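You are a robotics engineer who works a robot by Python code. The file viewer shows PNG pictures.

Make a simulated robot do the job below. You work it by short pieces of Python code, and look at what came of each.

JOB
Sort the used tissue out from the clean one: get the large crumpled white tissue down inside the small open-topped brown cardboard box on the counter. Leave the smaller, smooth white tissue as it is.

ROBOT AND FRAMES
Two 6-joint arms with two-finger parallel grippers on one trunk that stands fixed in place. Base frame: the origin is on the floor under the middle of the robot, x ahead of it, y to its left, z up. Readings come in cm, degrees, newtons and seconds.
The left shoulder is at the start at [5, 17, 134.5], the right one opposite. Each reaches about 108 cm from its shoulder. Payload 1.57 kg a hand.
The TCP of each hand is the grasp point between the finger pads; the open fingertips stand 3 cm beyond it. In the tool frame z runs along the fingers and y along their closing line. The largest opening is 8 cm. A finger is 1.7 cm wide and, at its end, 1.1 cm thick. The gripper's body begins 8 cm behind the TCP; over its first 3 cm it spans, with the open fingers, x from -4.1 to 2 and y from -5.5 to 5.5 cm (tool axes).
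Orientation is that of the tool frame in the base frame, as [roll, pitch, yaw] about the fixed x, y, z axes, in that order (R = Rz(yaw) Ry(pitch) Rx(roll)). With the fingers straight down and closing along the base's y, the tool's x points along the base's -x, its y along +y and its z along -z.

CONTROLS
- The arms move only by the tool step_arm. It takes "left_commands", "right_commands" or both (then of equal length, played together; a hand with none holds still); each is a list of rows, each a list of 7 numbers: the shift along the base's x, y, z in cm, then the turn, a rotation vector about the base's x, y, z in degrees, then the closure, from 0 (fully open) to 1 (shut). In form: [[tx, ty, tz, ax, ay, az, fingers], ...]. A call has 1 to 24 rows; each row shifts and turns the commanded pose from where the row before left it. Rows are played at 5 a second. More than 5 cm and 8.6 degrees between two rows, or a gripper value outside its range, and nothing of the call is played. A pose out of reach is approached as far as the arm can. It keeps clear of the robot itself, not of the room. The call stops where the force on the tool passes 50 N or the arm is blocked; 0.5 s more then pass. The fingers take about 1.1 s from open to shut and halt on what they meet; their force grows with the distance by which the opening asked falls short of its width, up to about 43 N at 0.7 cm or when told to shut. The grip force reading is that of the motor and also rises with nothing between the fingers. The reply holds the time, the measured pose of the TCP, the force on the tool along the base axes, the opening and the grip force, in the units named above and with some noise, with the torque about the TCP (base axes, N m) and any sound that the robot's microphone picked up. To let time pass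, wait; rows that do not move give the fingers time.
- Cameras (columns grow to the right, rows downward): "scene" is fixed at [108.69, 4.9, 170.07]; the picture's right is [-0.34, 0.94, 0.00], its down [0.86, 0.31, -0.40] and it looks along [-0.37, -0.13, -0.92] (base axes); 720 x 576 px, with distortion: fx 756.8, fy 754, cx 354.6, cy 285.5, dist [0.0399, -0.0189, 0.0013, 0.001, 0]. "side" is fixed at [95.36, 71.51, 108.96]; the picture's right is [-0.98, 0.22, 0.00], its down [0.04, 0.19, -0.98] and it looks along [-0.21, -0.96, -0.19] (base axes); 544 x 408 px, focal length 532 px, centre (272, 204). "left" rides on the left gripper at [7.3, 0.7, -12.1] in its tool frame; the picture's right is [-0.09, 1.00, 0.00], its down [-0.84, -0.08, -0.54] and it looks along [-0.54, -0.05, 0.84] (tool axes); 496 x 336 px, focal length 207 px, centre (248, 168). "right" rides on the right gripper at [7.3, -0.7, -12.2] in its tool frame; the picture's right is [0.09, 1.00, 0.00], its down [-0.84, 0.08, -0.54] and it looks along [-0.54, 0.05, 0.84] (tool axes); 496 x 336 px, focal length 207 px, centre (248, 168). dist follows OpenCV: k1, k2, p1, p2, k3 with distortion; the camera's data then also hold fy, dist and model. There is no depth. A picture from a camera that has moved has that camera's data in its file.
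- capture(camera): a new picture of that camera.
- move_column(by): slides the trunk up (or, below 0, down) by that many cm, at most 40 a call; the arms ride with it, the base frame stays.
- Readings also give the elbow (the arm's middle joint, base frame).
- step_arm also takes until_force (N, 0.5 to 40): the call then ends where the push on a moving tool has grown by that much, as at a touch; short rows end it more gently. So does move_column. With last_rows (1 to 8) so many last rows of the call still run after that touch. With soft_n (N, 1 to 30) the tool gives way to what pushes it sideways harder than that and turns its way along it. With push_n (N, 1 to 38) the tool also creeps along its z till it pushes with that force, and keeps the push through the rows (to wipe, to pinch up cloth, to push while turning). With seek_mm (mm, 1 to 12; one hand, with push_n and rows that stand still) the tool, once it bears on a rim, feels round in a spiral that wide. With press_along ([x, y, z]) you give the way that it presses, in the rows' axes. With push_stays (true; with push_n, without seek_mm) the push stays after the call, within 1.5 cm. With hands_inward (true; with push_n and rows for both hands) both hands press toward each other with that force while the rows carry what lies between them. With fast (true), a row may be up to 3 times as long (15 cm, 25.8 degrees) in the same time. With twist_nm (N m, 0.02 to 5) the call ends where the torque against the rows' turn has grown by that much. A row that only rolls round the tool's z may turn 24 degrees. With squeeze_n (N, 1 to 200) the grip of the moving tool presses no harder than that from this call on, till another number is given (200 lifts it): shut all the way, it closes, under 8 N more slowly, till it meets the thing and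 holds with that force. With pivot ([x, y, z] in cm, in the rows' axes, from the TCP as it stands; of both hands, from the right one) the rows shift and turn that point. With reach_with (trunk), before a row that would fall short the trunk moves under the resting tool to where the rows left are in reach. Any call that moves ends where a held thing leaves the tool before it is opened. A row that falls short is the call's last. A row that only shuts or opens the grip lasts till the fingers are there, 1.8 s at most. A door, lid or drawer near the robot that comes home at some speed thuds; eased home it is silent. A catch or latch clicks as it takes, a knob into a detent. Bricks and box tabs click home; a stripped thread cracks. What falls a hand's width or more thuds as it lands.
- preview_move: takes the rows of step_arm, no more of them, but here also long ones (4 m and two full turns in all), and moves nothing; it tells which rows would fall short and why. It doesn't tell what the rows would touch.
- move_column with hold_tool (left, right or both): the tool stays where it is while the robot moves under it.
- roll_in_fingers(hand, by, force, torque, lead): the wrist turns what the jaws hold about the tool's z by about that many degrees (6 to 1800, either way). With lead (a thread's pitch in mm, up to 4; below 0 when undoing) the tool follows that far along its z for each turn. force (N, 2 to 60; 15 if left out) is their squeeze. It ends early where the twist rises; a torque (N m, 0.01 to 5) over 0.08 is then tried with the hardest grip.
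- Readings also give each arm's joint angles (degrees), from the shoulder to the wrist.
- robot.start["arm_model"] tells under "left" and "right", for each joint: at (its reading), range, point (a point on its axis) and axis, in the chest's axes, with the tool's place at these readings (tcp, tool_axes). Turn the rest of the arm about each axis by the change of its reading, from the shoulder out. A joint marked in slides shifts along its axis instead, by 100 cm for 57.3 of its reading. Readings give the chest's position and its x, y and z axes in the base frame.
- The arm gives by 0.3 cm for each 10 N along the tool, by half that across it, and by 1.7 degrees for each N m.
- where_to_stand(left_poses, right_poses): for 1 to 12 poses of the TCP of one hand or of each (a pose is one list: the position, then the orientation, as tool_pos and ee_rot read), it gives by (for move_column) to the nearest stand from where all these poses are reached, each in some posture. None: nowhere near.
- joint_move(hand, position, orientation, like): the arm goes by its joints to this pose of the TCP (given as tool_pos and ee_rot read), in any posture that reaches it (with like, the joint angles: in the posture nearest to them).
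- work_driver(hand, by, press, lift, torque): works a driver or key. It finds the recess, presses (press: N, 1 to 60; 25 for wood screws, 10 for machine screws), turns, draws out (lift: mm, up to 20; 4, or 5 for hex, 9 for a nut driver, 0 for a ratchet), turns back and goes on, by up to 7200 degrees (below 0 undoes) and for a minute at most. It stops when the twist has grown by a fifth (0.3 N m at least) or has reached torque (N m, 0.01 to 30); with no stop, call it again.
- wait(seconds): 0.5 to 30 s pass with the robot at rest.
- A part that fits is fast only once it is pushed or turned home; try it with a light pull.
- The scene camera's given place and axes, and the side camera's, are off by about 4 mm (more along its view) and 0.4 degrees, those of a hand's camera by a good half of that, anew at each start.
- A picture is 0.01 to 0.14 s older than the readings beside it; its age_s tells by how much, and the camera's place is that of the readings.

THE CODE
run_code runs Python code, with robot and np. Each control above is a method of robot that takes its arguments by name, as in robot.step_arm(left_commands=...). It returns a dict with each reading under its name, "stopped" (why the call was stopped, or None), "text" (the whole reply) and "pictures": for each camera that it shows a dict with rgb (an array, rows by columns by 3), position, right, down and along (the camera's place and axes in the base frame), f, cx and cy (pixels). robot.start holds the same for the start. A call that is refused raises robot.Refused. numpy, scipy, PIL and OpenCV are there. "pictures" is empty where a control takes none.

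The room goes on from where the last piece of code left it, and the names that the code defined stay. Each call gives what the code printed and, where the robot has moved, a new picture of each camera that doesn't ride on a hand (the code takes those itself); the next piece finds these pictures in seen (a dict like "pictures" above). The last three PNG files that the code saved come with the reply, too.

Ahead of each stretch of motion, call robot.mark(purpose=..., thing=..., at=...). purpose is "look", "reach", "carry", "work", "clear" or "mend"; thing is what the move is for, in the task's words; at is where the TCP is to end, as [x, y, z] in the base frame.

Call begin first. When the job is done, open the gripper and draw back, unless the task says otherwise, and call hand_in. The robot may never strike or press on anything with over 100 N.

Request:
begin()

```text
The code runs in /workdir/runs/start0.
time: 0.0
left_tool_pos: [79.34, 16.93, 112.33]
left_ee_rot: [-180.0, -0.2, -179.9]
left_contact_force: [0.0, -0.1, -0.8]
left_ft_torque: [0.0, 0.0, 0.0]
left_grip_width: 8.03
left_gripper_force: 0.0
left_joint angles: [0.0, 0.0, 8.9, 10.7, 0.0, -90.0, 0.0]
left_elbow: [69.09, 16.99, 134.92]
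right_tool_pos: [71.54, -34.55, 112.18]
right_ee_rot: [-180.0, 0.0, -180.0]
right_contact_force: [-0.4, 0.5, 0.1]
right_ft_torque: [-0.01, 0.0, 0.02]
right_grip_width: 8.02
right_gripper_force: 0.0
right_joint angles: [14.8, 0.0, 7.4, 9.1, 0.0, -89.9, -14.8]
right_elbow: [61.47, -31.94, 134.58]
trunk travel left (down, up): [-85.0, 12.0]
chest position: [0.15, -0.07, 134.43]
chest axes: [[1.0, -0.0002, -0.0008], [0.0002, 1.0, 0.0002], [0.0008, -0.0002, 1.0]]
at 0 s; pictures: scene, side
```

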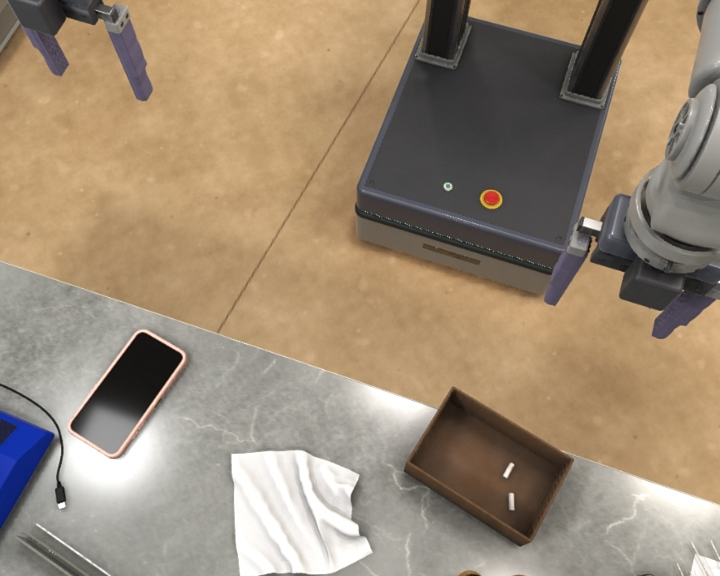

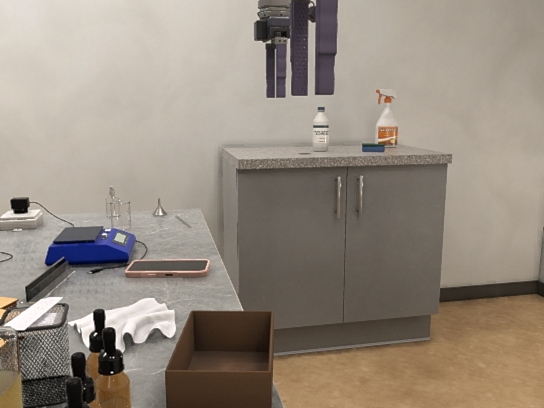

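```python
from PIL import Image
import cv2
print(robot.start.keys())
P={}
for c in ['scene','side','left','right']:
    r=robot.capture(camera=c)
    P[c]=r['pictures'][c]
    print(c,{k:v for k,v in P[c].items() if k!='rgb'})
def save(p,name,s=2,box=None):
    im=Image.fromarray(p['rgb'] if isinstance(p,dict) else p)
    if box: im=im.crop(box)
    im=im.resize((int(im.width*s),int(im.height*s)),Image.LANCZOS)
    im.save(name)
save(P['scene'],'scene.png',2)
save(P['left'],'left.png',2)
save(P['right'],'right.png',2)
print(robot.start['arm_model'])
```

```text
dict_keys(['stopped', 'text', 'time', 'left_tool_pos', 'left_ee_rot', 'left_contact_force', 'left_ft_torque', 'left_grip_width', 'left_gripper_force', 'left_joint angles', 'left_elbow', 'right_tool_pos', 'right_ee_rot', 'right_contact_force', 'right_ft_torque', 'right_grip_width', 'right_gripper_force', 'right_joint angles', 'right_elbow', 'trunk travel left (down, up)', 'chest position', 'chest axes', 'pictures', 'arm_model'])
scene {'position': array([108.69,   4.9 , 170.07]), 'right': array([-0.3373,  0.9414,  0.    ]), 'down': array([ 0.8636,  0.3094, -0.3981]), 'along': array([-0.3748, -0.1343, -0.9173]), 'f': 756.8, 'cx': 354.6, 'cy': 285.5, 'fy': 754.0, 'dist': array([ 0.0399, -0.0189,  0.0013,  0.001 ,  0.    ]), 'model': 'radial', 'age_s': 0.035}
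side {'position': array([ 95.36,  71.51, 108.96]), 'right': array([-0.9764,  0.2158,  0.    ]), 'down': array([ 0.0412,  0.1867, -0.9816]), 'along': array([-0.2118, -0.9584, -0.1912]), 'f': 532.3, 'cx': 272.0, 'cy': 204.0, 'age_s': 0.023}
left {'position': array([ 72.01,  17.49, 124.41]), 'right': array([9.140e-02, 9.958e-01, 2.000e-04]), 'down': array([ 0.8371, -0.077 ,  0.5415]), 'along': array([ 0.5394, -0.0493, -0.8407]), 'f': 207.0, 'cx': 248.0, 'cy': 168.0, 'age_s': 0.03}
right {'position': array([ 64.26, -35.29, 124.62]), 'right': array([-0.092 ,  0.9958,  0.001 ]), 'down': array([0.8371, 0.0768, 0.5416]), 'along': array([ 0.5392,  0.0507, -0.8407]), 'f': 207.0, 'cx': 248.0, 'cy': 168.0, 'age_s': 0.02}
{'left': {'at': [0.0, 0.0, 8.92, 10.71, 0.0, -90.0, 0.0], 'range': [[-107.0, 107.0], [0.0, 0.0], [0.0, 14.0], [0.0, 14.0], [-164.0, 164.0], [-115.0, 115.0], [-172.0, 172.0]], 'point': [[4.9, 17.03, -10.93], [4.89, 17.03, 0.07], [48.45, 17.03, 0.1], [69.15, 17.03, 0.12], [69.15, 17.03, 0.12], [79.15, 17.03, 0.13], [79.15, 17.03, -6.37]], 'axis': [[-0.0008, 0.0002, 1.0], [0.0, 0.0, 0.0], [1.0, 0.0, 0.0008], [1.0, 0.0, 0.0008], [-1.0, 0.0, -0.0008], [0.0, -1.0, 0.0002], [-0.0008, 0.0002, 1.0]], 'slides': [False, False, True, True, False, False, False], 'tcp': [79.16, 17.03, -21.87], 'tool_axes': [[-1.0, 0.0, -0.0008], [0.0, 1.0, -0.0002], [0.0008, -0.0002, -1.0]]}, 'right': {'at': [14.83, 0.0, 7.36, 9.07, 0.02, -89.93, -14.84], 'range': [[-107.0, 107.0], [0.0, 0.0], [0.0, 14.0], [0.0, 14.0], [-164.0, 164.0], [-115.0, 115.0], [-172.0, 172.0]], 'point': [[4.9, -16.97, -10.92], [4.89, -16.97, 0.08], [44.37, -27.42, 0.11], [61.61, -31.99, 0.13], [61.61, -31.99, 0.13], [71.27, -34.55, 0.14], [71.29, -34.55, -6.36]], 'axis': [[0.0008, -0.0002, -1.0], [0.0, 0.0, 0.0], [0.9667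, -0.256, 0.0009], [0.9667, -0.256, 0.0009], [0.9667, -0.256, 0.0009], [-0.256, -0.9667, -0.0002], [0.002, -0.0003, -1.0]], 'slides': [False, False, True, True, False, False, False], 'tcp': [71.32, -34.55, -21.86], 'tool_axes': [[-1.0, 0.0, -0.002], [0.0, 1.0, -0.0003], [0.002, -0.0003, -1.0]]}}
at 0 s; pictures: scene.png, left.png, right.png
```

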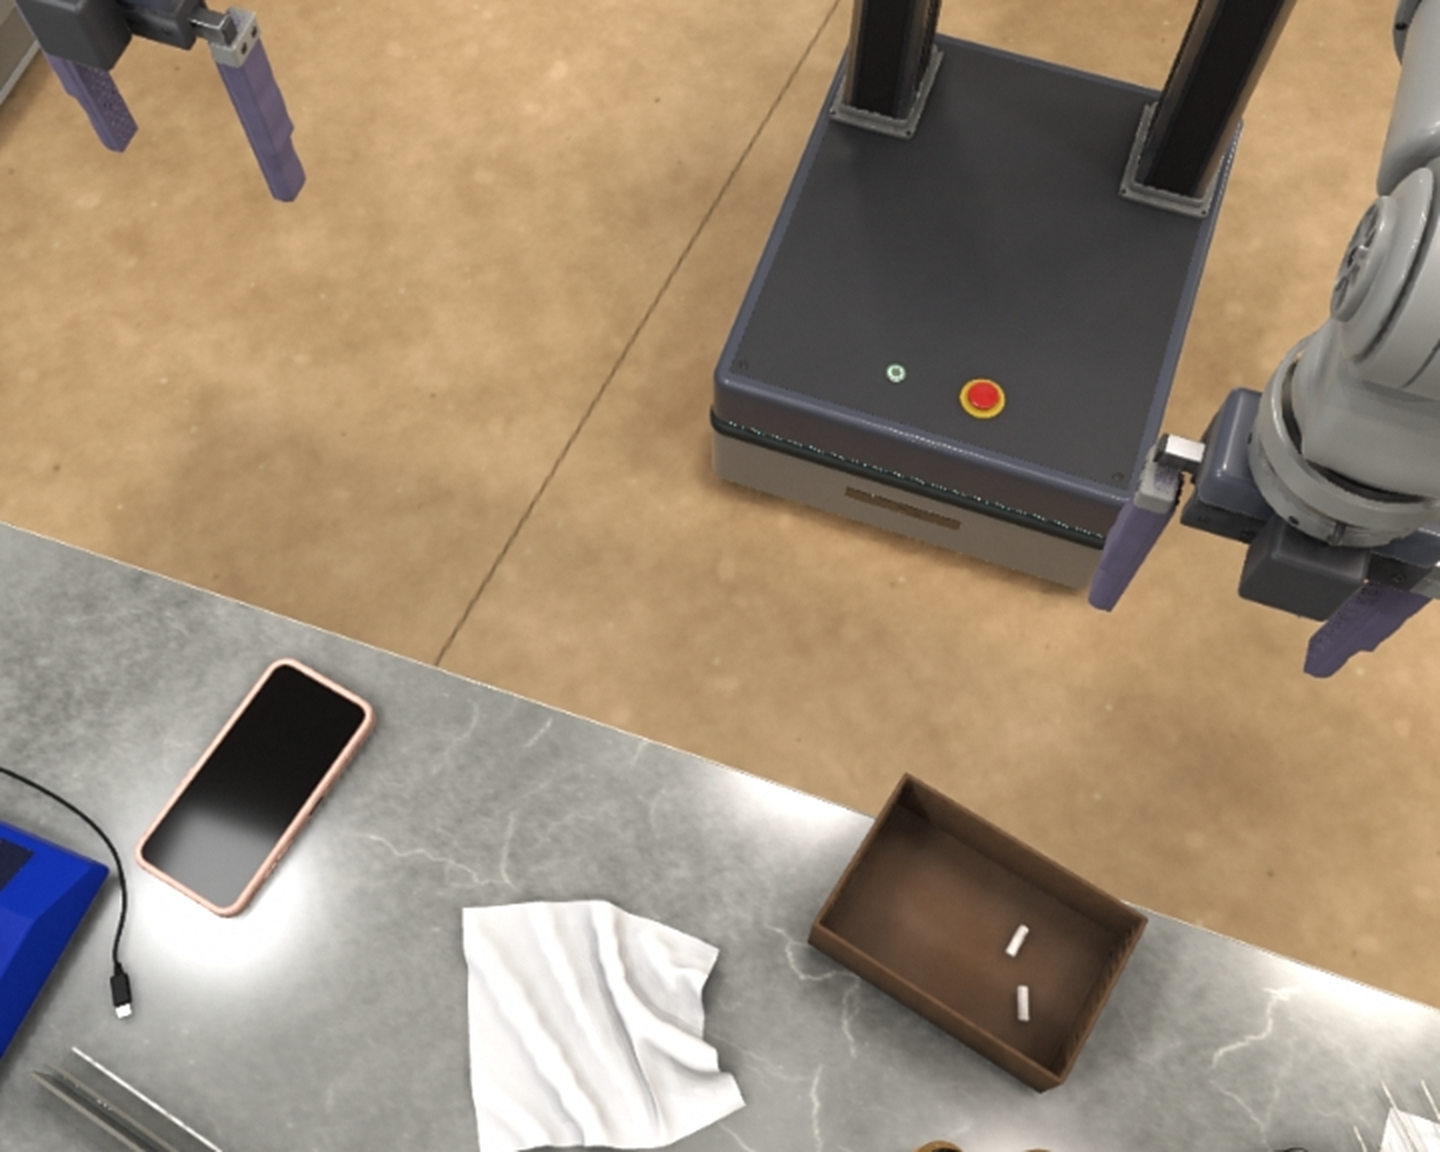

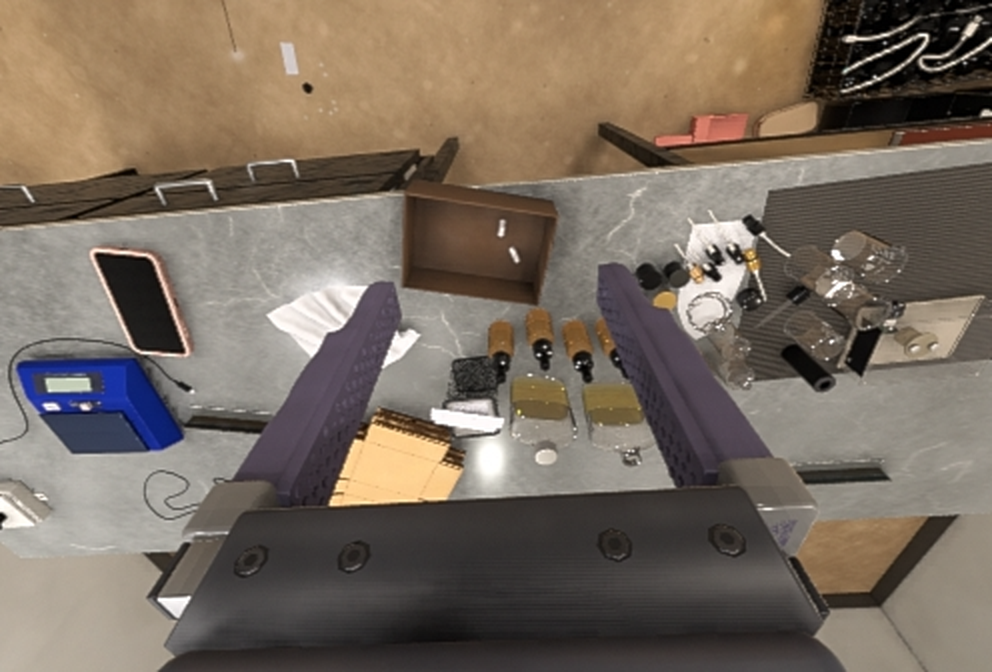

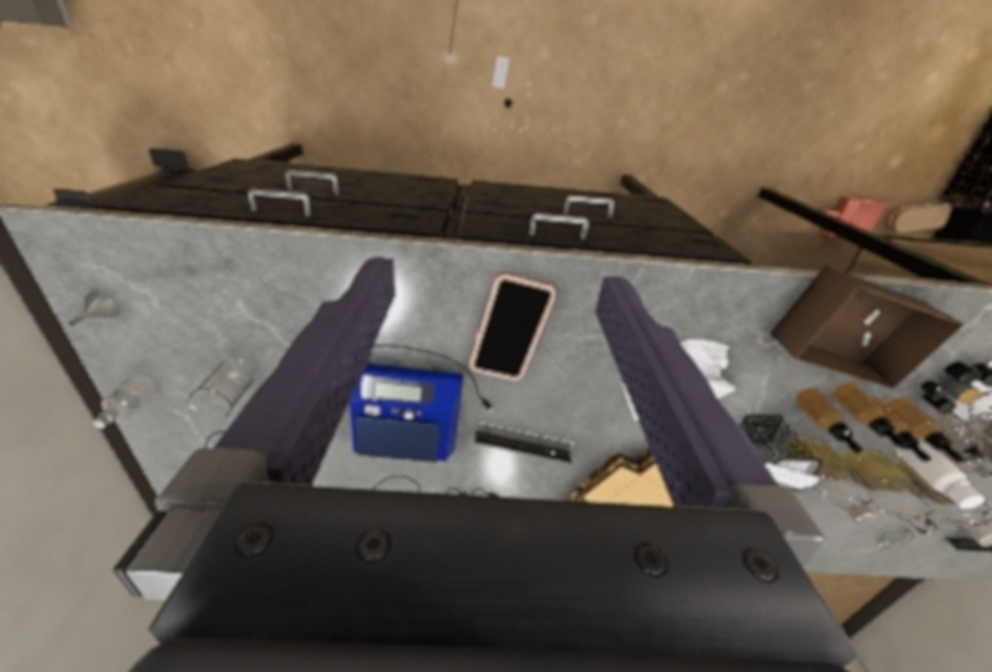

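```python
save(P['side'],'side.png',4,(0,230,320,408))
save(P['left'],'left.png',5,(120,80,400,270))
save(P['scene'],'scene.png',3.5,(200,370,600,576))
```

```text
at 0 s; pictures: side.png, left.png, scene.png
```

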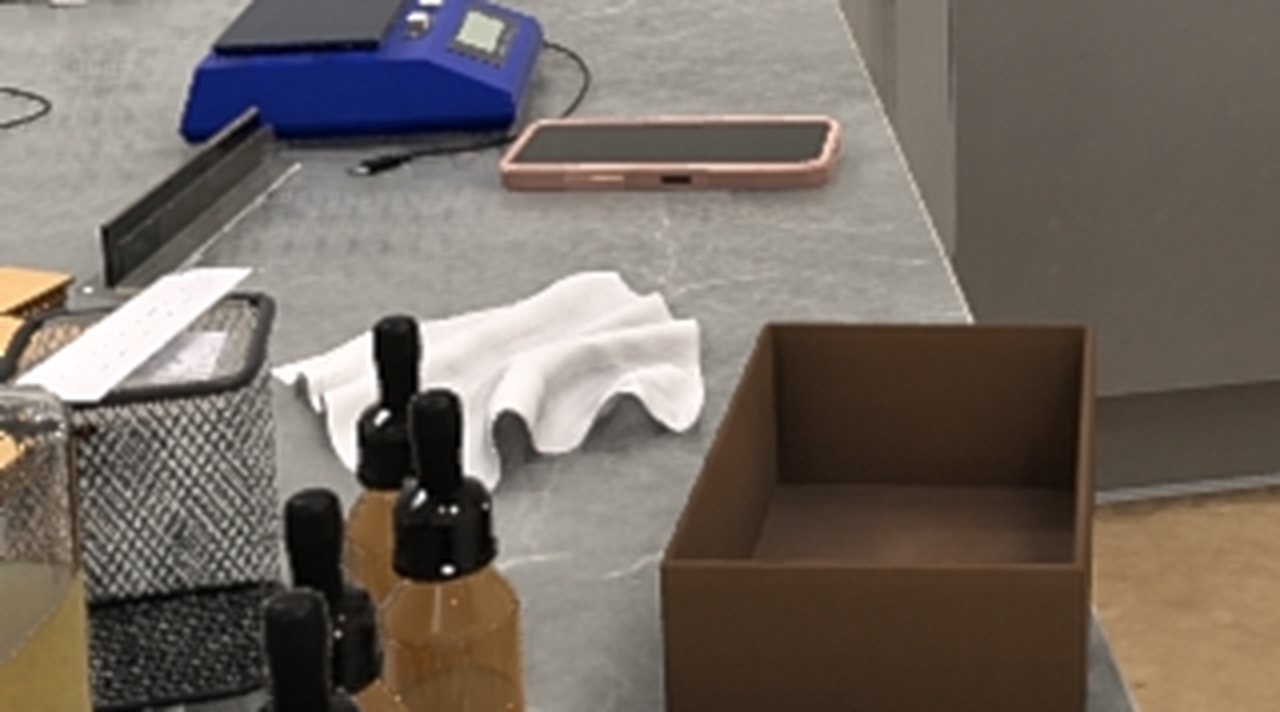

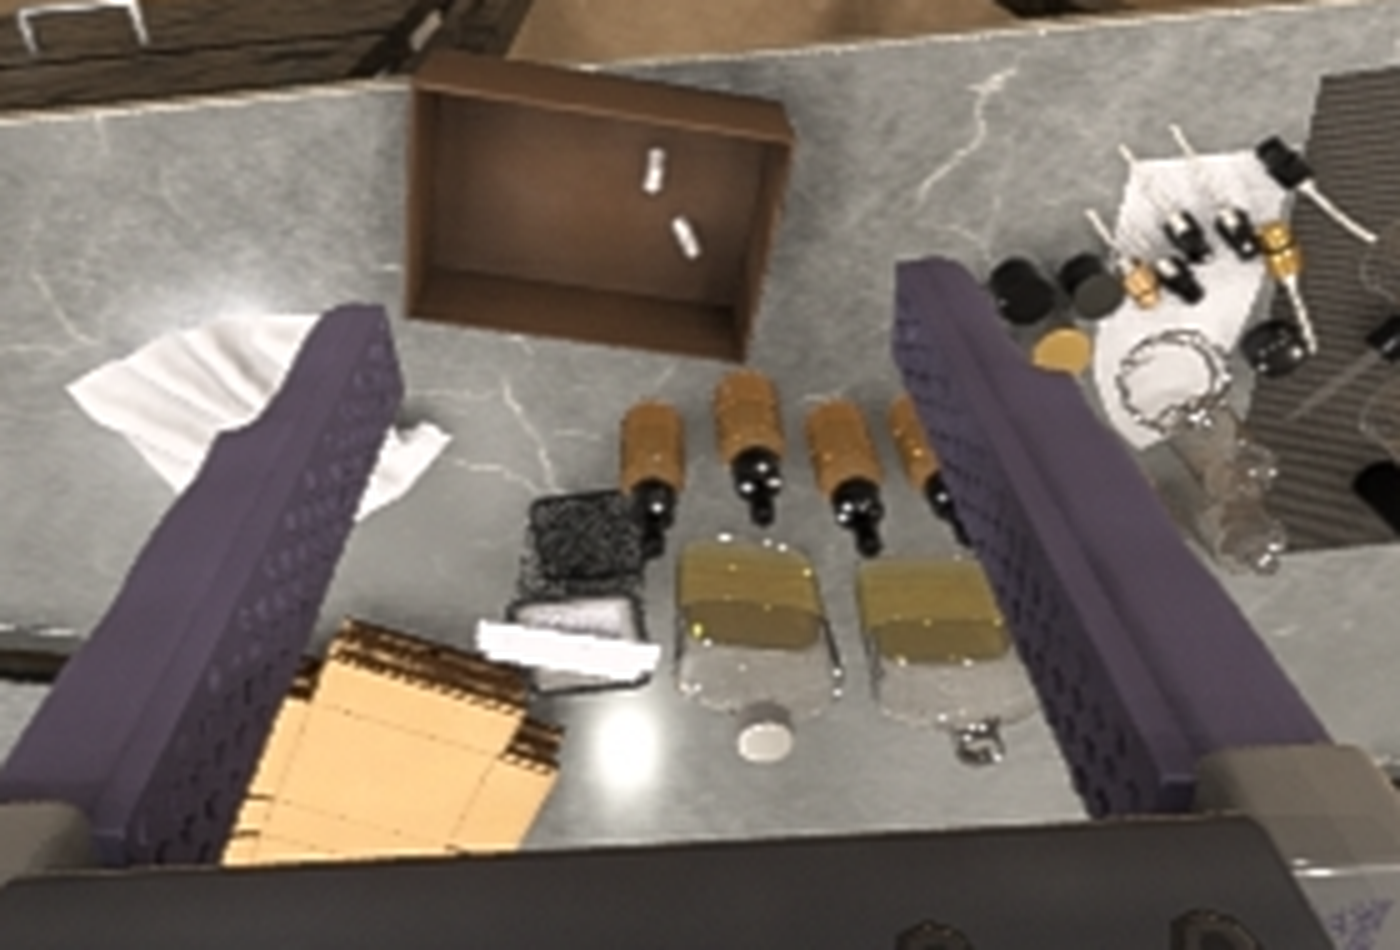

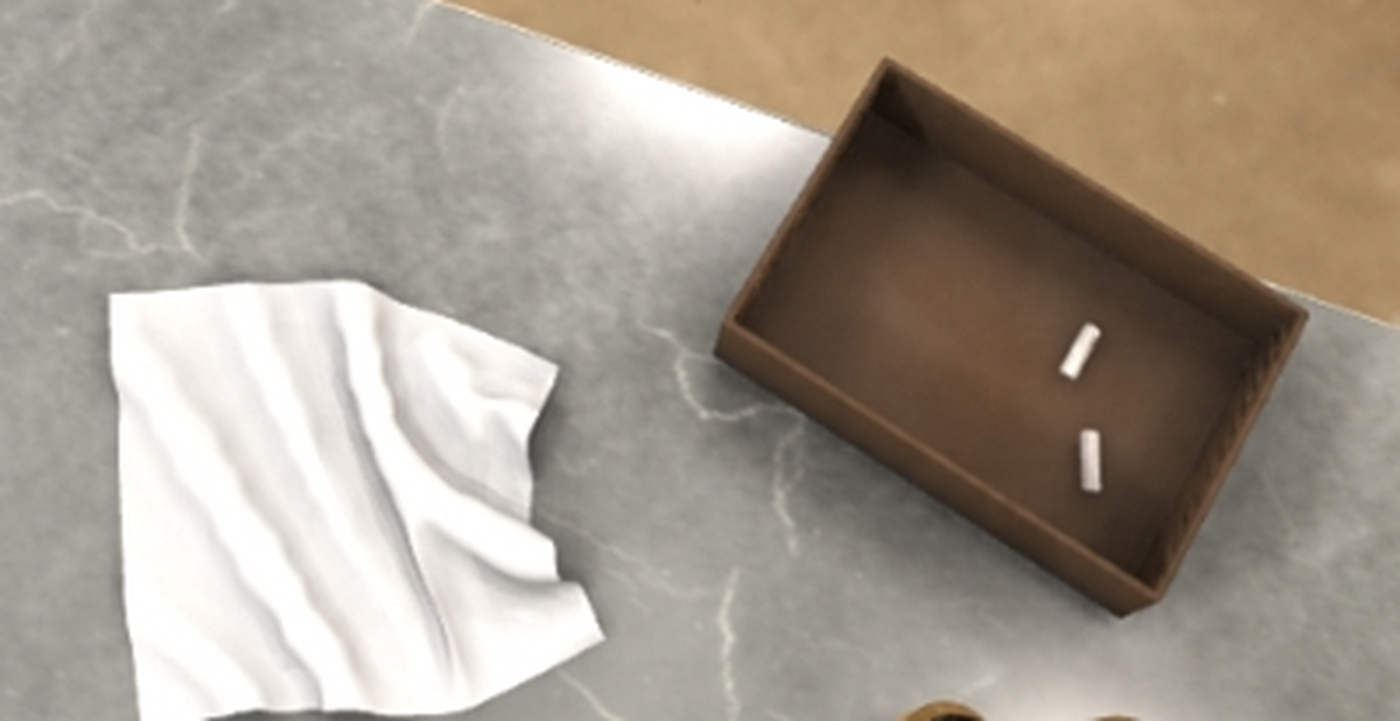

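```python
def ray(p,u,v):
    if 'dist' in p:
        K=np.array([[p['f'],0,p['cx']],[0,p['fy'],p['cy']],[0,0,1]])
        x,y=cv2.undistortPoints(np.array([[[u,v]]],float),K,np.array(p['dist']))[0,0]
    else:
        x=(u-p['cx'])/p['f']; y=(v-p['cy'])/p['f']
    d=p['right']*x+p['down']*y+p['along']
    return np.array(p['position']),d/np.linalg.norm(d)
def tri(*obs):
    A=np.zeros((3,3));b=np.zeros(3);rs=[ray(*o) for o in obs]
    for o,d in rs:
        M=np.eye(3)-np.outer(d,d);A+=M;b+=M@o
    X=np.linalg.solve(A,b)
    return X.round(2),[round(float(np.linalg.norm(np.cross(X-o,d))),2) for o,d in rs]
def onz(p,u,v,z):
    o,d=ray(p,u,v);return (o+d*(z-o[2])/d[2]).round(2)
def proj(p,X):
    X=np.array(X,float)-p['position'];x=X@p['right']/(X@p['along']);y=X@p['down']/(X@p['along'])
    if 'dist' in p:
        k1,k2,p1,p2,k3=p['dist'];r2=x*x+y*y;k=1+k1*r2+k2*r2*r2
        x,y=x*k+2*p1*x*y+p2*(r2+2*x*x),y*k+p1*(r2+2*y*y)+2*p2*x*y
    return np.array([p['cx']+p['f']*x,p['cy']+p.get('fy',p['f'])*y]).round(1)
S=lambda u,v:(P['scene'],200+u/3.5,370+v/3.5)
D=lambda u,v:(P['side'],u/4,230+v/4)
L=lambda u,v:(P['left'],120+u/5,80+v/5)
print('box top: near-right',tri(S(887,59),D(1092,326),L(413,82)))
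print('far-right',tri(S(728,320),D(767,325),L(405,316)))
print('far-left',tri(S(1160,599),D(664,564),L(745,361)))
print('near-left',tri(S(1307,316),D(1088,570),L(795,142)))
print('box bottom nr',tri(S(872,115),D(1075,488)))
print('phone',)
print('tissue corner',tri(S(110,295),L(66,389)))
print('tissue corner fl',tri(S(605,636),L(453,438)))
print('tissue corner nl',tri(S(558,367),D(688,432)))
print('ridge',tri(S(355,283),D(605,272)))
print('ridge2',tri(S(552,545),D(510,412)))
print('ridge3',tri(S(530,440),D(625,394)))
print('butts',tri(S(1080,351),L(655,171)),tri(S(1090,461),L(685,237)))
```

```text
box top: near-right (array([81.27,  7.62, 82.02]), [0.06, 0.18, 0.22])
far-right (array([91.49,  5.16, 81.98]), [0.09, 0.1, 0.16])
far-left (array([95.16, 20.46, 82.05]), [0.18, 0.11, 0.24])
near-left (array([84.93, 22.89, 82.01]), [0.11, 0.33, 0.41])
box bottom nr (array([81.69,  7.87, 76.43]), [0.04, 0.04])
phone
tissue corner (array([ 96.78, -15.46,  76.46]), [0.09, 0.09])
tissue corner fl (array([101.61,   4.55,  76.64]), [0.07, 0.07])
tissue corner nl (array([93.93,  0.2 , 76.14]), [0.09, 0.09])
ridge (array([95.44, -6.88, 79.89]), [1.31, 1.31])
ridge2 (array([99.78,  2.06, 78.31]), [0.1, 0.1])
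ridge3 (array([96.4 ,  0.17, 77.7 ]), [0.29, 0.29])
butts (array([87.46, 16.84, 77.54]), [0.07, 0.07]) (array([90.85, 18.06, 77.43]), [0.12, 0.12])
at 0 s; pictures: none, as the robot has not moved
```

```python
def ortho(p,z,x0,x1,y0,y1,s=30,name=None,grid=5):
    # image: right=+y, down=+x
    xs=np.arange(x0,x1,1/s);ys=np.arange(y0,y1,1/s)
    XX,YY=np.meshgrid(xs,ys,indexing='ij')
    X=np.stack([XX,YY,np.full_like(XX,z)],-1)-p['position']
    x=X@p['right']/(X@p['along']);y=X@p['down']/(X@p['along'])
    if 'dist' in p:
        k1,k2,p1,p2,k3=p['dist'];r2=x*x+y*y;k=1+k1*r2+k2*r2*r2
        x,y=x*k+2*p1*x*y+p2*(r2+2*x*x),y*k+p1*(r2+2*y*y)+2*p2*x*y
    im=cv2.remap(p['rgb'],(p['cx']+p['f']*x).astype('f'),(p['cy']+p.get('fy',p['f'])*y).astype('f'),cv2.INTER_CUBIC)
    im=np.ascontiguousarray(im)
    for gx in range(int(np.ceil(x0/grid))*grid,int(x1),grid):
        r=int((gx-x0)*s);cv2.line(im,(0,r),(im.shape[1],r),(0,160,255),1);cv2.putText(im,str(gx),(2,r-2),0,0.5,(255,0,0),1)
    for gy in range(int(np.ceil(y0/grid))*grid,int(y1),grid):
        c=int((gy-y0)*s);cv2.line(im,(c,0),(c,im.shape[0]),(0,160,255),1);cv2.putText(im,str(gy),(c+2,14),0,0.5,(255,0,0),1)
    if name: Image.fromarray(im).save(name)
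    return im
ortho(P['scene'],77,76,116,-22,28,25,'o1.png');
ortho(P['left'],76.5,76,136,-25,55,16,'o2.png');
ortho(P['right'],76.5,76,136,-45,35,16,'o3.png');
```

```text
at 0 s; pictures: o1.png, o2.png, o3.png
```

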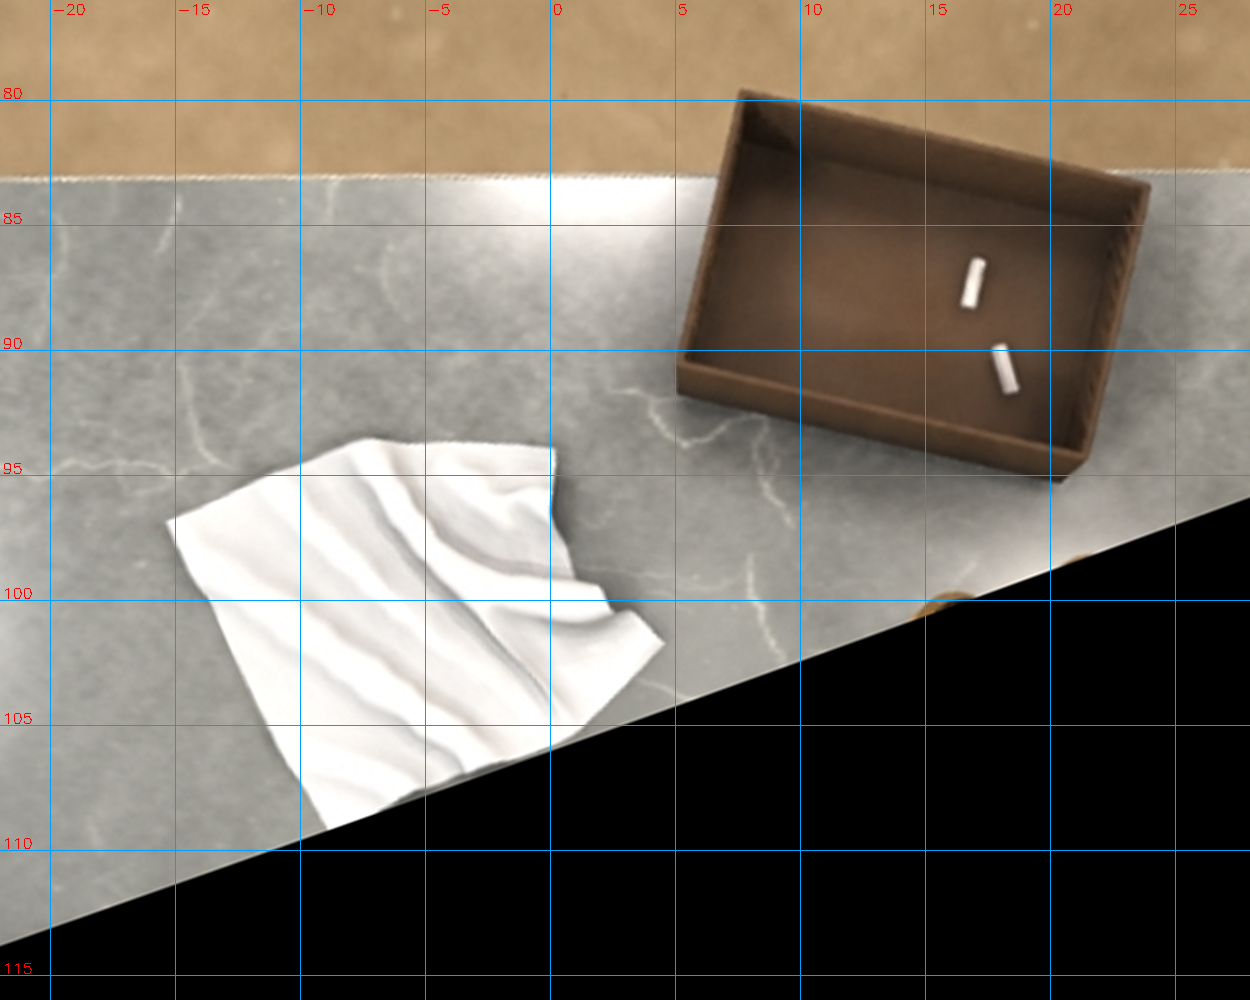

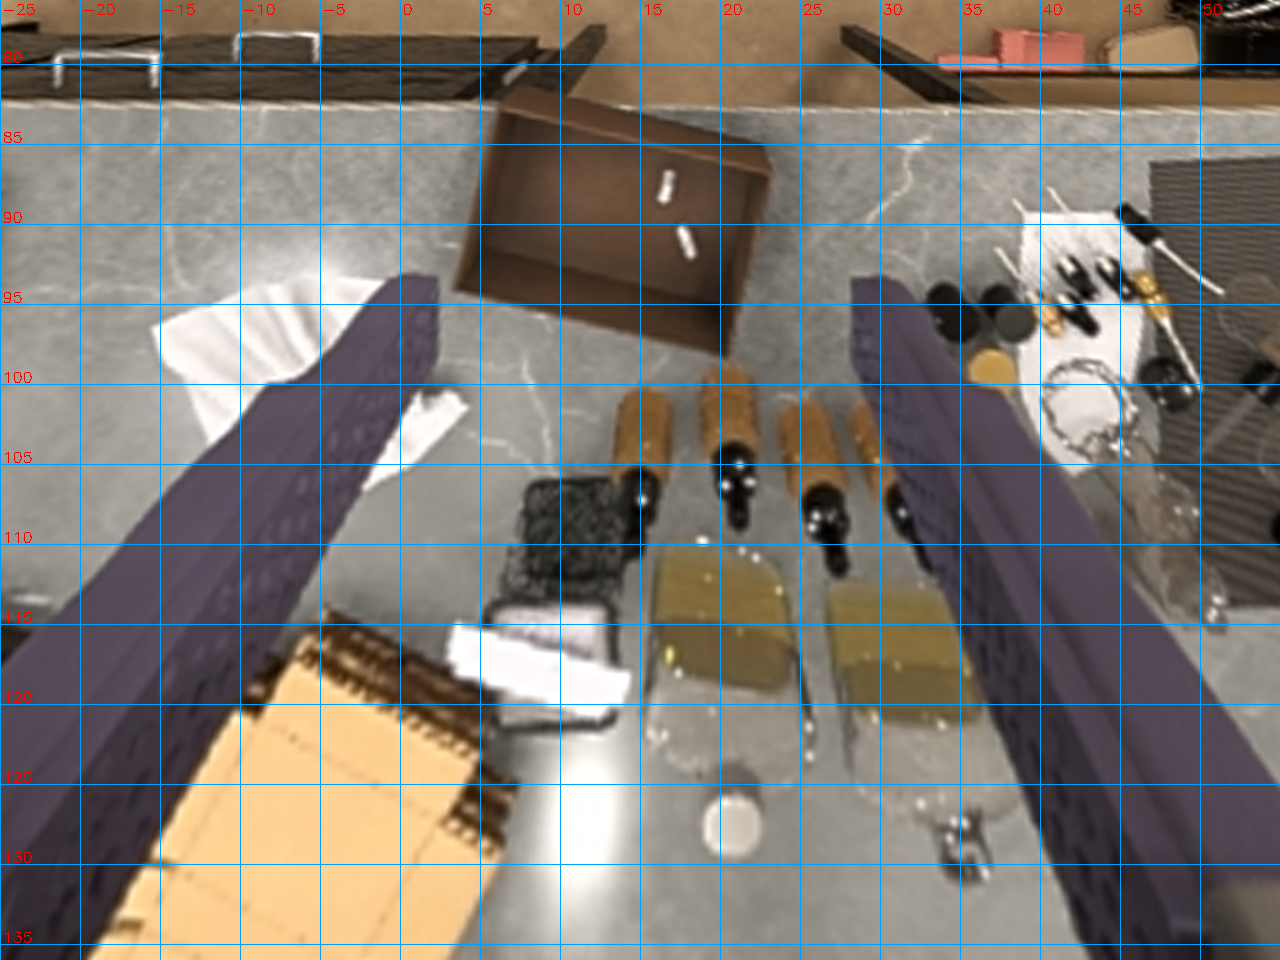

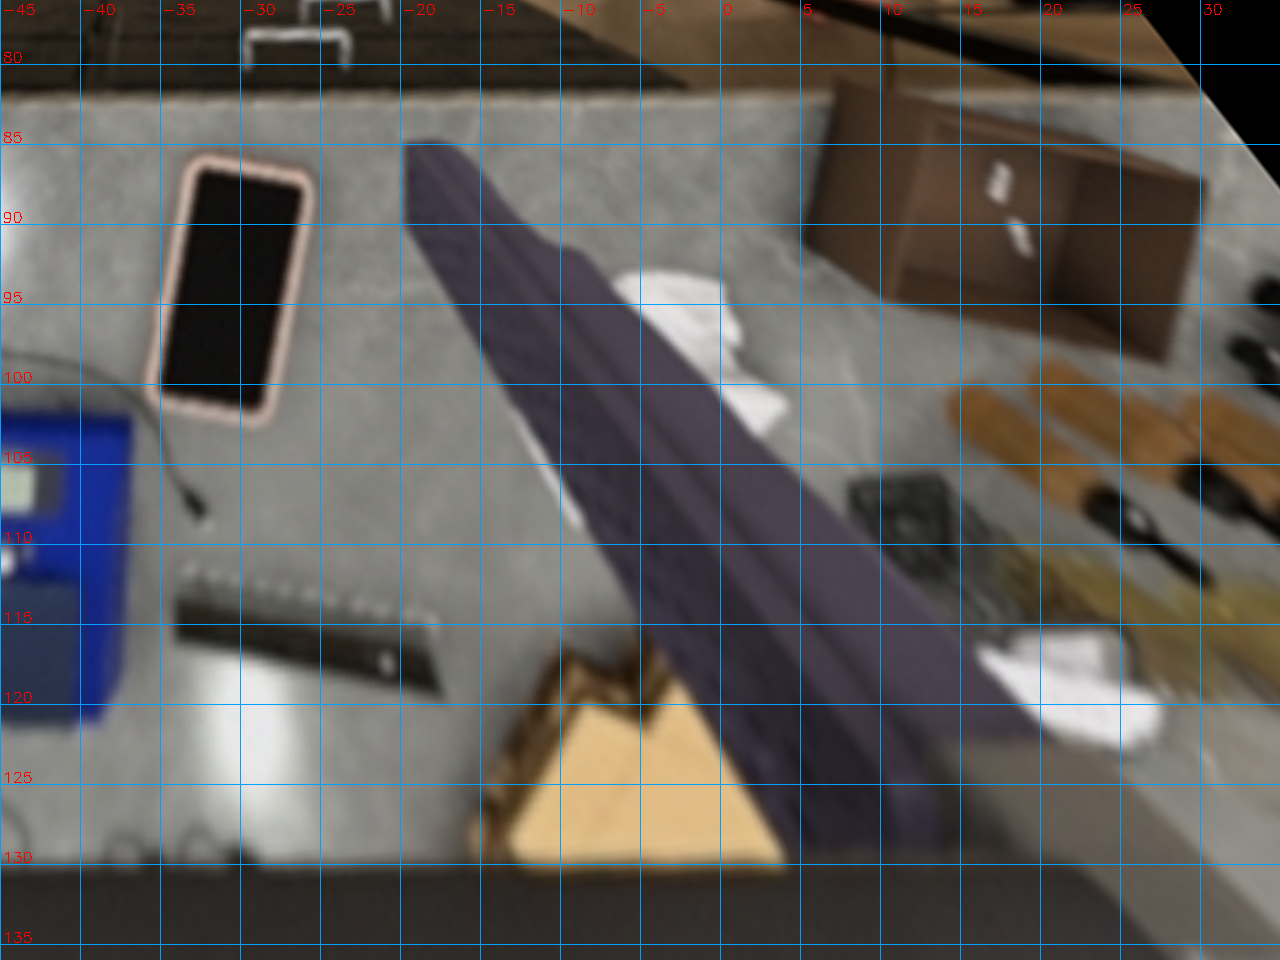

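```python
from scipy.spatial.transform import Rotation as Rot
R0=np.diag([-1.,1,-1])
def Rt(yaw,tilt):  # lean the fingers forward by tilt along heading yaw
    return Rot.from_euler('z',yaw,degrees=True).as_matrix()@Rot.from_euler('y',-tilt,degrees=True).as_matrix()@R0
def eul(R): return Rot.from_matrix(R).as_euler('xyz',degrees=True)
def Rof(e): return Rot.from_euler('xyz',e,degrees=True).as_matrix()
st=robot.start
p0=np.array(st['left_tool_pos']);Rs=Rof(st['left_ee_rot'])
for yaw,tilt in [(15,30),(10,28),(0,26),(15,28)]:
    R=Rt(yaw,tilt);tip=np.array([100.6,-5,76.3]);tcp=tip-3*R[:,2]
    print(yaw,tilt,R[:,2].round(2),tcp.round(2),robot.where_to_stand(left_poses=[list(tcp)+list(eul(R))])['text'])
R=Rt(15,30);tcp=np.array([100.6,-5,76.3])-3*R[:,2]
rv=Rot.from_matrix(R@Rs.T).as_rotvec(degrees=True)
d=tcp+[0,0,8]-p0
print(robot.preview_move(left_commands=[list(d)+list(rv)+[0]])['text'])
print(robot.preview_move(left_commands=[list(d)+list(rv)+[0]],right_commands=[[0,0,d[2]-3,0,0,0,0]])['text'])
print(robot.preview_move(left_commands=[[0,0,-3,0,0,0,0]]*8)['text'])
```

```text
15 30 [ 0.48  0.13 -0.87] [99.15 -5.39 78.9 ] by: None
10 28 [ 0.46  0.08 -0.88] [99.21 -5.24 78.95] by: None
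0 26 [ 0.44  0.   -0.9 ] [99.28 -5.   79.  ] by: None
15 28 [ 0.45  0.12 -0.88] [99.24 -5.36 78.95] by: None
left hand would fall short: row 1 (row 1: the arm can't take that pose from this posture; short by 39.1 cm and 33.0 degrees; no clear posture reaches the last pose from here; with reach_with the robot looks for a place from which the rows are in reach)
left hand would fall short: row 1 (row 1: the arm can't take that pose from this posture; short by 39.1 cm and 33.0 degrees; no clear posture reaches the last pose from here; with reach_with the robot looks for a place from which the rows are in reach)
right hand would fall short: row 1 (row 1: the arm can't take that pose from this posture; short by 28.4 cm and 0.0 degrees; no clear posture reaches the last pose from here; with reach_with the robot looks for a place from which the rows are in reach)
left hand would fall short: row 1, 2, 3, 4, 5, 6, 7, 8 (row 1: the arm can't take that pose from this posture; short by 3.0 cm and 0.0 degrees; no clear posture reaches the last pose from here; with reach_with the robot looks for a place from which the rows are in reach)
at 0 s; pictures: scene, side
```

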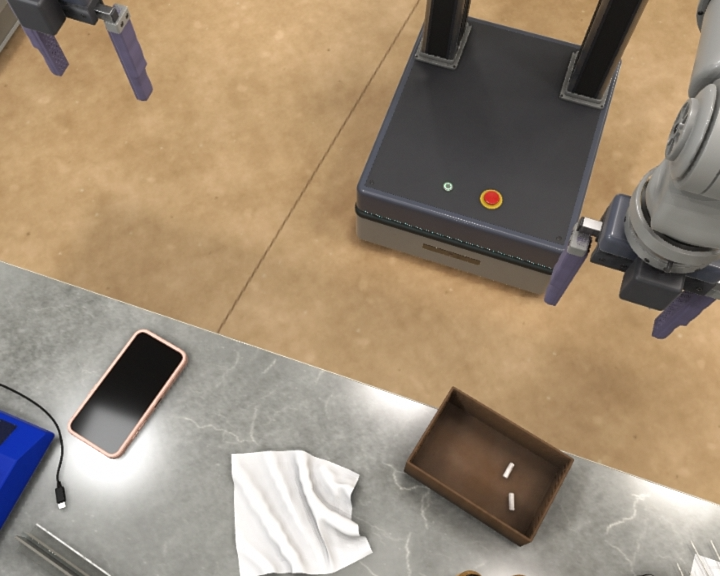

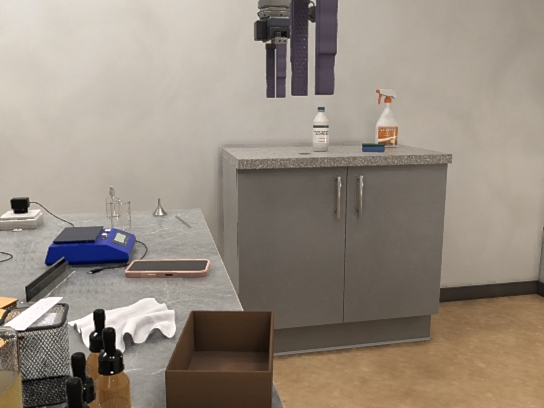

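```python
AM=robot.start['arm_model']
def fk(hand,q,chest=None):
    m=AM[hand];T=np.eye(4)
    for i in range(7):
        dq=q[i]-m['at'][i];ax=np.array(m['axis'][i]);pt=np.array(m['point'][i]);Ti=np.eye(4)
        if np.linalg.norm(ax)<.5: continue
        if m['slides'][i]: Ti[:3,3]=ax*dq*100/57.3
        else:
            Ri=Rot.from_rotvec(ax*dq,degrees=True).as_matrix();Ti[:3,:3]=Ri;Ti[:3,3]=pt-Ri@pt
        T=T@Ti
    p=T[:3,:3]@np.array(m['tcp'])+T[:3,3];R=T[:3,:3]@np.array(m['tool_axes']).T
    return p,R
print(fk('left',AM['left']['at']))
Lw=22.0
for yaw,tilt in [(15,30),(10,28),(0,26),(-13,26),(15,33),(10,32),(0,30),(-13,30)]:
    R=Rt(yaw,tilt);tip=np.array([100.6,-5,76.3]);tcp=tip-3*R[:,2]
    w=tcp-Lw*R[:,2]
    z=p0[2]+Lw*(1-np.cos(np.radians(tilt)))
    rv=Rot.from_matrix(R@Rs.T).as_rotvec(degrees=True)
    d=np.array([tcp[0],tcp[1],z])-p0
    print(yaw,tilt,'radial',np.hypot(w[0]-5.05,w[1]-16.96).round(1),d.round(1),robot.preview_move(left_commands=[list(d)+list(rv)+[0]])['text'])
    print('   ',robot.where_to_stand(left_poses=[[tcp[0],tcp[1],z]+list(eul(R))])['text'])
for dx in [5,10,12,13,14,15,16]:
    print(dx,robot.preview_move(left_commands=[[dx,0,0,0,0,0,0]])['text'])
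for dz in [-1,-2,-5,-10,-30]:
    print(dz,robot.where_to_stand(left_poses=[list(p0+[0,0,dz])+list(st['left_ee_rot'])])['text'])
```

```text
(array([ 79.16,  17.03, -21.87]), array([[-1.e+00,  0.e+00,  8.e-04],
       [ 0.e+00,  1.e+00, -2.e-04],
       [-8.e-04, -2.e-04, -1.e+00]]))
15 30 radial 87.2 [ 19.8 -22.3   2.9] left hand would fall short: row 1 (row 1: the arm can't take that pose from this posture; short by 28.6 cm and 32.0 degrees; no clear posture reaches the last pose from here; with reach_with the robot looks for a place from which the rows are in reach)
    by: None
10 28 radial 87.4 [ 19.9 -22.2   2.6] left hand would fall short: row 1 (row 1: the arm can't take that pose from this posture; short by 27.4 cm and 27.0 degrees; no clear posture reaches the last pose from here; with reach_with the robot looks for a place from which the rows are in reach)
    by: None
0 26 radial 87.4 [ 19.9 -21.9   2.2] left hand would fall short: row 1 (row 1: the arm can't take that pose from this posture; short by 27.3 cm and 24.0 degrees; no clear posture reaches the last pose from here; with reach_with the robot looks for a place from which the rows are in reach)
    by: None
-13 26 radial 87.1 [ 20.  -21.6   2.2] left hand would fall short: row 1 (row 1: the arm can't take that pose from this posture; short by 27.1 cm and 26.0 degrees; no clear posture reaches the last pose from here; with reach_with the robot looks for a place from which the rows are in reach)
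    by: None
15 33 radial 86.2 [ 19.7 -22.4   3.5] left hand would fall short: row 1 (row 1: the arm can't take that pose from this posture; short by 28.8 cm and 35.0 degrees; another posture of the arm reaches the last pose; with reach_with the robot looks for a place from which the rows are in reach)
    by: None
10 32 radial 86.0 [ 19.7 -22.2   3.3] left hand would fall short: row 1 (row 1: the arm can't take that pose from this posture; short by 28.6 cm and 32.0 degrees; another posture of the arm reaches the last pose; with reach_with the robot looks for a place from which the rows are in reach)
    by: None
0 30 radial 85.9 [ 19.8 -21.9   2.9] left hand would fall short: row 1 (row 1: the arm can't take that pose from this posture; short by 28.3 cm and 29.0 degrees; another posture of the arm reaches the last pose; with reach_with the robot looks for a place from which the rows are in reach)
    by: None
-13 30 radial 85.5 [ 19.8 -21.6   2.9] left hand would fall short: row 1 (row 1: the arm can't take that pose from this posture; short by 28.1 cm and 31.0 degrees; another posture of the arm reaches the last pose; with reach_with the robot looks for a place from which the rows are in reach)
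    by: None
5 every row is in reach
10 every row is in reach
12 every row is in reach
13 every row is in reach
14 left hand would fall short: row 1 (row 1: joint 2, 3 at its end (1 is at the shoulder); short by 1.0 cm and 0.0 degrees; no clear posture reaches the last pose from here; with reach_with the robot looks for a place from which the rows are in reach)
15 left hand would fall short: row 1 (row 1: joint 2, 3 at its end (1 is at the shoulder); short by 2.0 cm and 0.0 degrees; no clear posture reaches the last pose from here; with reach_with the robot looks for a place from which the rows are in reach)
16 left hand would fall short: row 1 (row 1: joint 2, 3 at its end (1 is at the shoulder); short by 3.0 cm and 0.0 degrees; no clear posture reaches the last pose from here; with reach_with the robot looks for a place from which the rows are in reach)
-1 by: None
-2 by: None
-5 by: None
-10 by: None
-30 by: None
at 0 s; pictures: scene, side
```

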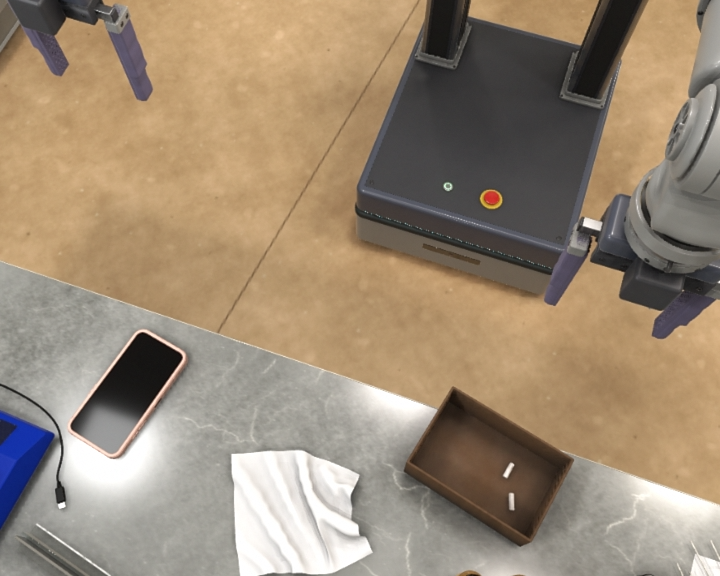

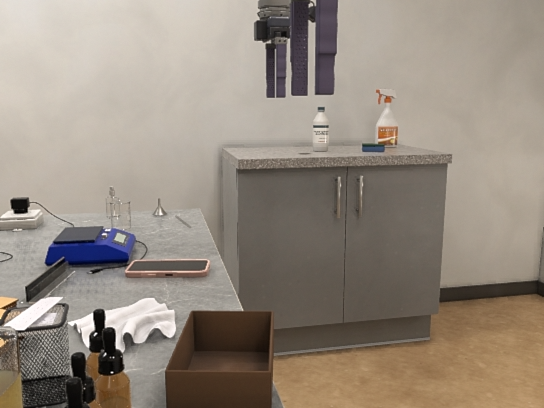

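```python
def path(pa,Ra,pb_xy,Rb,n,g0,g1=None,ease=True):
    """rows from TCP pose a to TCP xy/orientation b; wrist centre moves level on a line"""
    if g1 is None: g1=g0
    wa=np.array(pa)-Lw*Ra[:,2]
    wb=np.array([pb_xy[0]-Lw*Rb[0,2],pb_xy[1]-Lw*Rb[1,2],wa[2]])
    rv=Rot.from_matrix(Rb@Ra.T).as_rotvec()
    rows=[];pp=np.array(pa,float);Rp=Ra
    for i in range(1,n+1):
        s=i/n
        if ease: s=0.5*s+0.5*(3*s*s-2*s**3)
        R=Rot.from_rotvec(rv*s).as_matrix()@Ra
        p=wa+(wb-wa)*s+Lw*R[:,2]
        rows.append([float(x) for x in list(p-pp)+list(Rot.from_matrix(R@Rp.T).as_rotvec(degrees=True))+[g0+(g1-g0)*s]])
        pp=p;Rp=R
    return rows,pp
Rg=Rt(10,32);tip=np.array([100.6,-5,76.3]);tcpg=tip-3*Rg[:,2]
rows,pe=path(p0,Rs,tcpg[:2],Rg,10,0)
print(np.round(rows,2),pe,tcpg)
print(robot.preview_move(left_commands=rows)['text'])
Rr=lambda u,v:(P['right'],u/2,v/2);Ll=lambda u,v:(P['left'],u/2,v/2)
print('handles',tri(Ll(186,185),Rr(559,216)),tri(Ll(272,163),Rr(589,200)))
```

```text
[[ 1.31 -1.48  0.01  0.18 -2.06  0.62  0.  ]
 [ 1.8  -2.02  0.06  0.25 -2.83  0.85  0.  ]
 [ 2.16 -2.41  0.15  0.3  -3.4   1.02  0.  ]
 [ 2.38 -2.66  0.25  0.33 -3.79  1.14  0.  ]
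 [ 2.48 -2.76  0.37  0.35 -3.98  1.2   0.  ]
 [ 2.44 -2.74  0.47  0.35 -3.98  1.2   0.  ]
 [ 2.29 -2.58  0.54  0.33 -3.79  1.14  0.  ]
 [ 2.02 -2.3   0.56  0.3  -3.4   1.02  0.  ]
 [ 1.64 -1.89  0.52  0.25 -2.83  0.85  0.  ]
 [ 1.18 -1.37  0.41  0.18 -2.06  0.62  0.  ]] [ 99.0343942   -5.27605854 115.67280785] [99.0343942  -5.27605854 78.84414429]
every row is in reach
handles (array([ 80.9 , -24.9 ,  66.89]), [0.28, 0.28]) (array([ 80.93, -18.39,  55.48]), [0.13, 0.13])
at 0 s; pictures: scene, side
```

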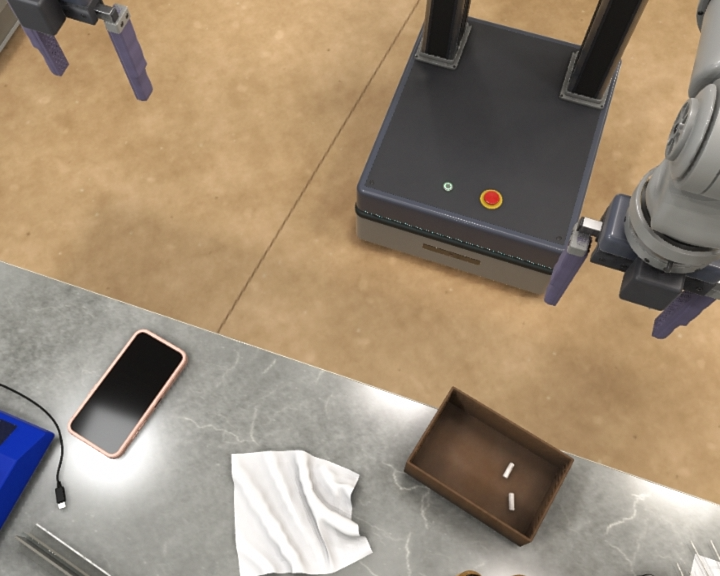

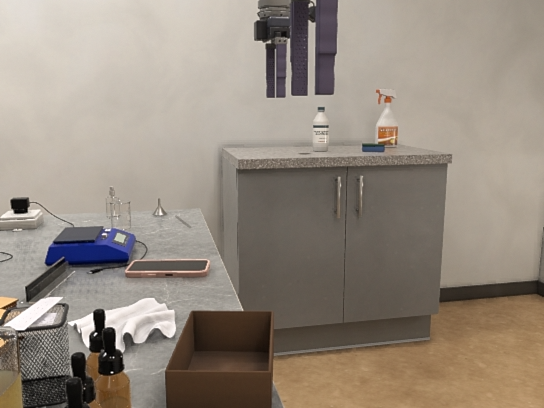

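```python
def show(r):
    print({k:r[k] for k in ['stopped','time','left_tool_pos','left_ee_rot','left_contact_force','left_ft_torque','left_grip_width','left_gripper_force','left_joint angles','right_tool_pos','right_contact_force'] if k in r})
    if 'sound' in r['text'] or r['stopped']: print(r['text'])
robot.mark(purpose='reach',thing='large crumpled white tissue',at=[99.0,-5.3,79.0])
r=robot.step_arm(left_commands=rows);show(r)
Q1=robot.capture(camera='left')['pictures']['left']
if not r['stopped']:
    r=robot.move_column(by=-31);show(r)
Q2=robot.capture(camera='left')['pictures']['left']
save(Q1,'l1.png',2);save(Q2,'l2.png',2.5)
```

```text
{'stopped': None, 'time': 2.5, 'left_tool_pos': [98.8, -5.31, 115.67], 'left_ee_rot': [-179.9, 32.1, -170.2], 'left_contact_force': [0.6, -0.1, 0.6], 'left_ft_torque': [-0.02, 0.0, -0.03], 'left_grip_width': 8.03, 'left_gripper_force': 0.1, 'left_joint angles': [-16.4, 0.0, 12.6, 13.6, -15.4, -61.4, 30.2], 'right_tool_pos': [71.56, -34.67, 112.4], 'right_contact_force': [-0.5, 0.9, 0.7]}
{'stopped': None, 'time': 6.7, 'left_tool_pos': [98.88, -5.27, 84.66], 'left_ee_rot': [179.9, 32.1, -170.3], 'left_contact_force': [0.0, -0.5, -0.1], 'left_ft_torque': [0.03, -0.02, -0.01], 'left_grip_width': 8.03, 'left_gripper_force': 0.1, 'left_joint angles': [-16.4, 0.0, 12.7, 13.5, -15.6, -61.5, 30.2], 'right_tool_pos': [71.53, -34.74, 81.33], 'right_contact_force': [-0.8, 0.7, -0.5]}
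at 7 s; pictures: scene, side, l1.png, l2.png
```

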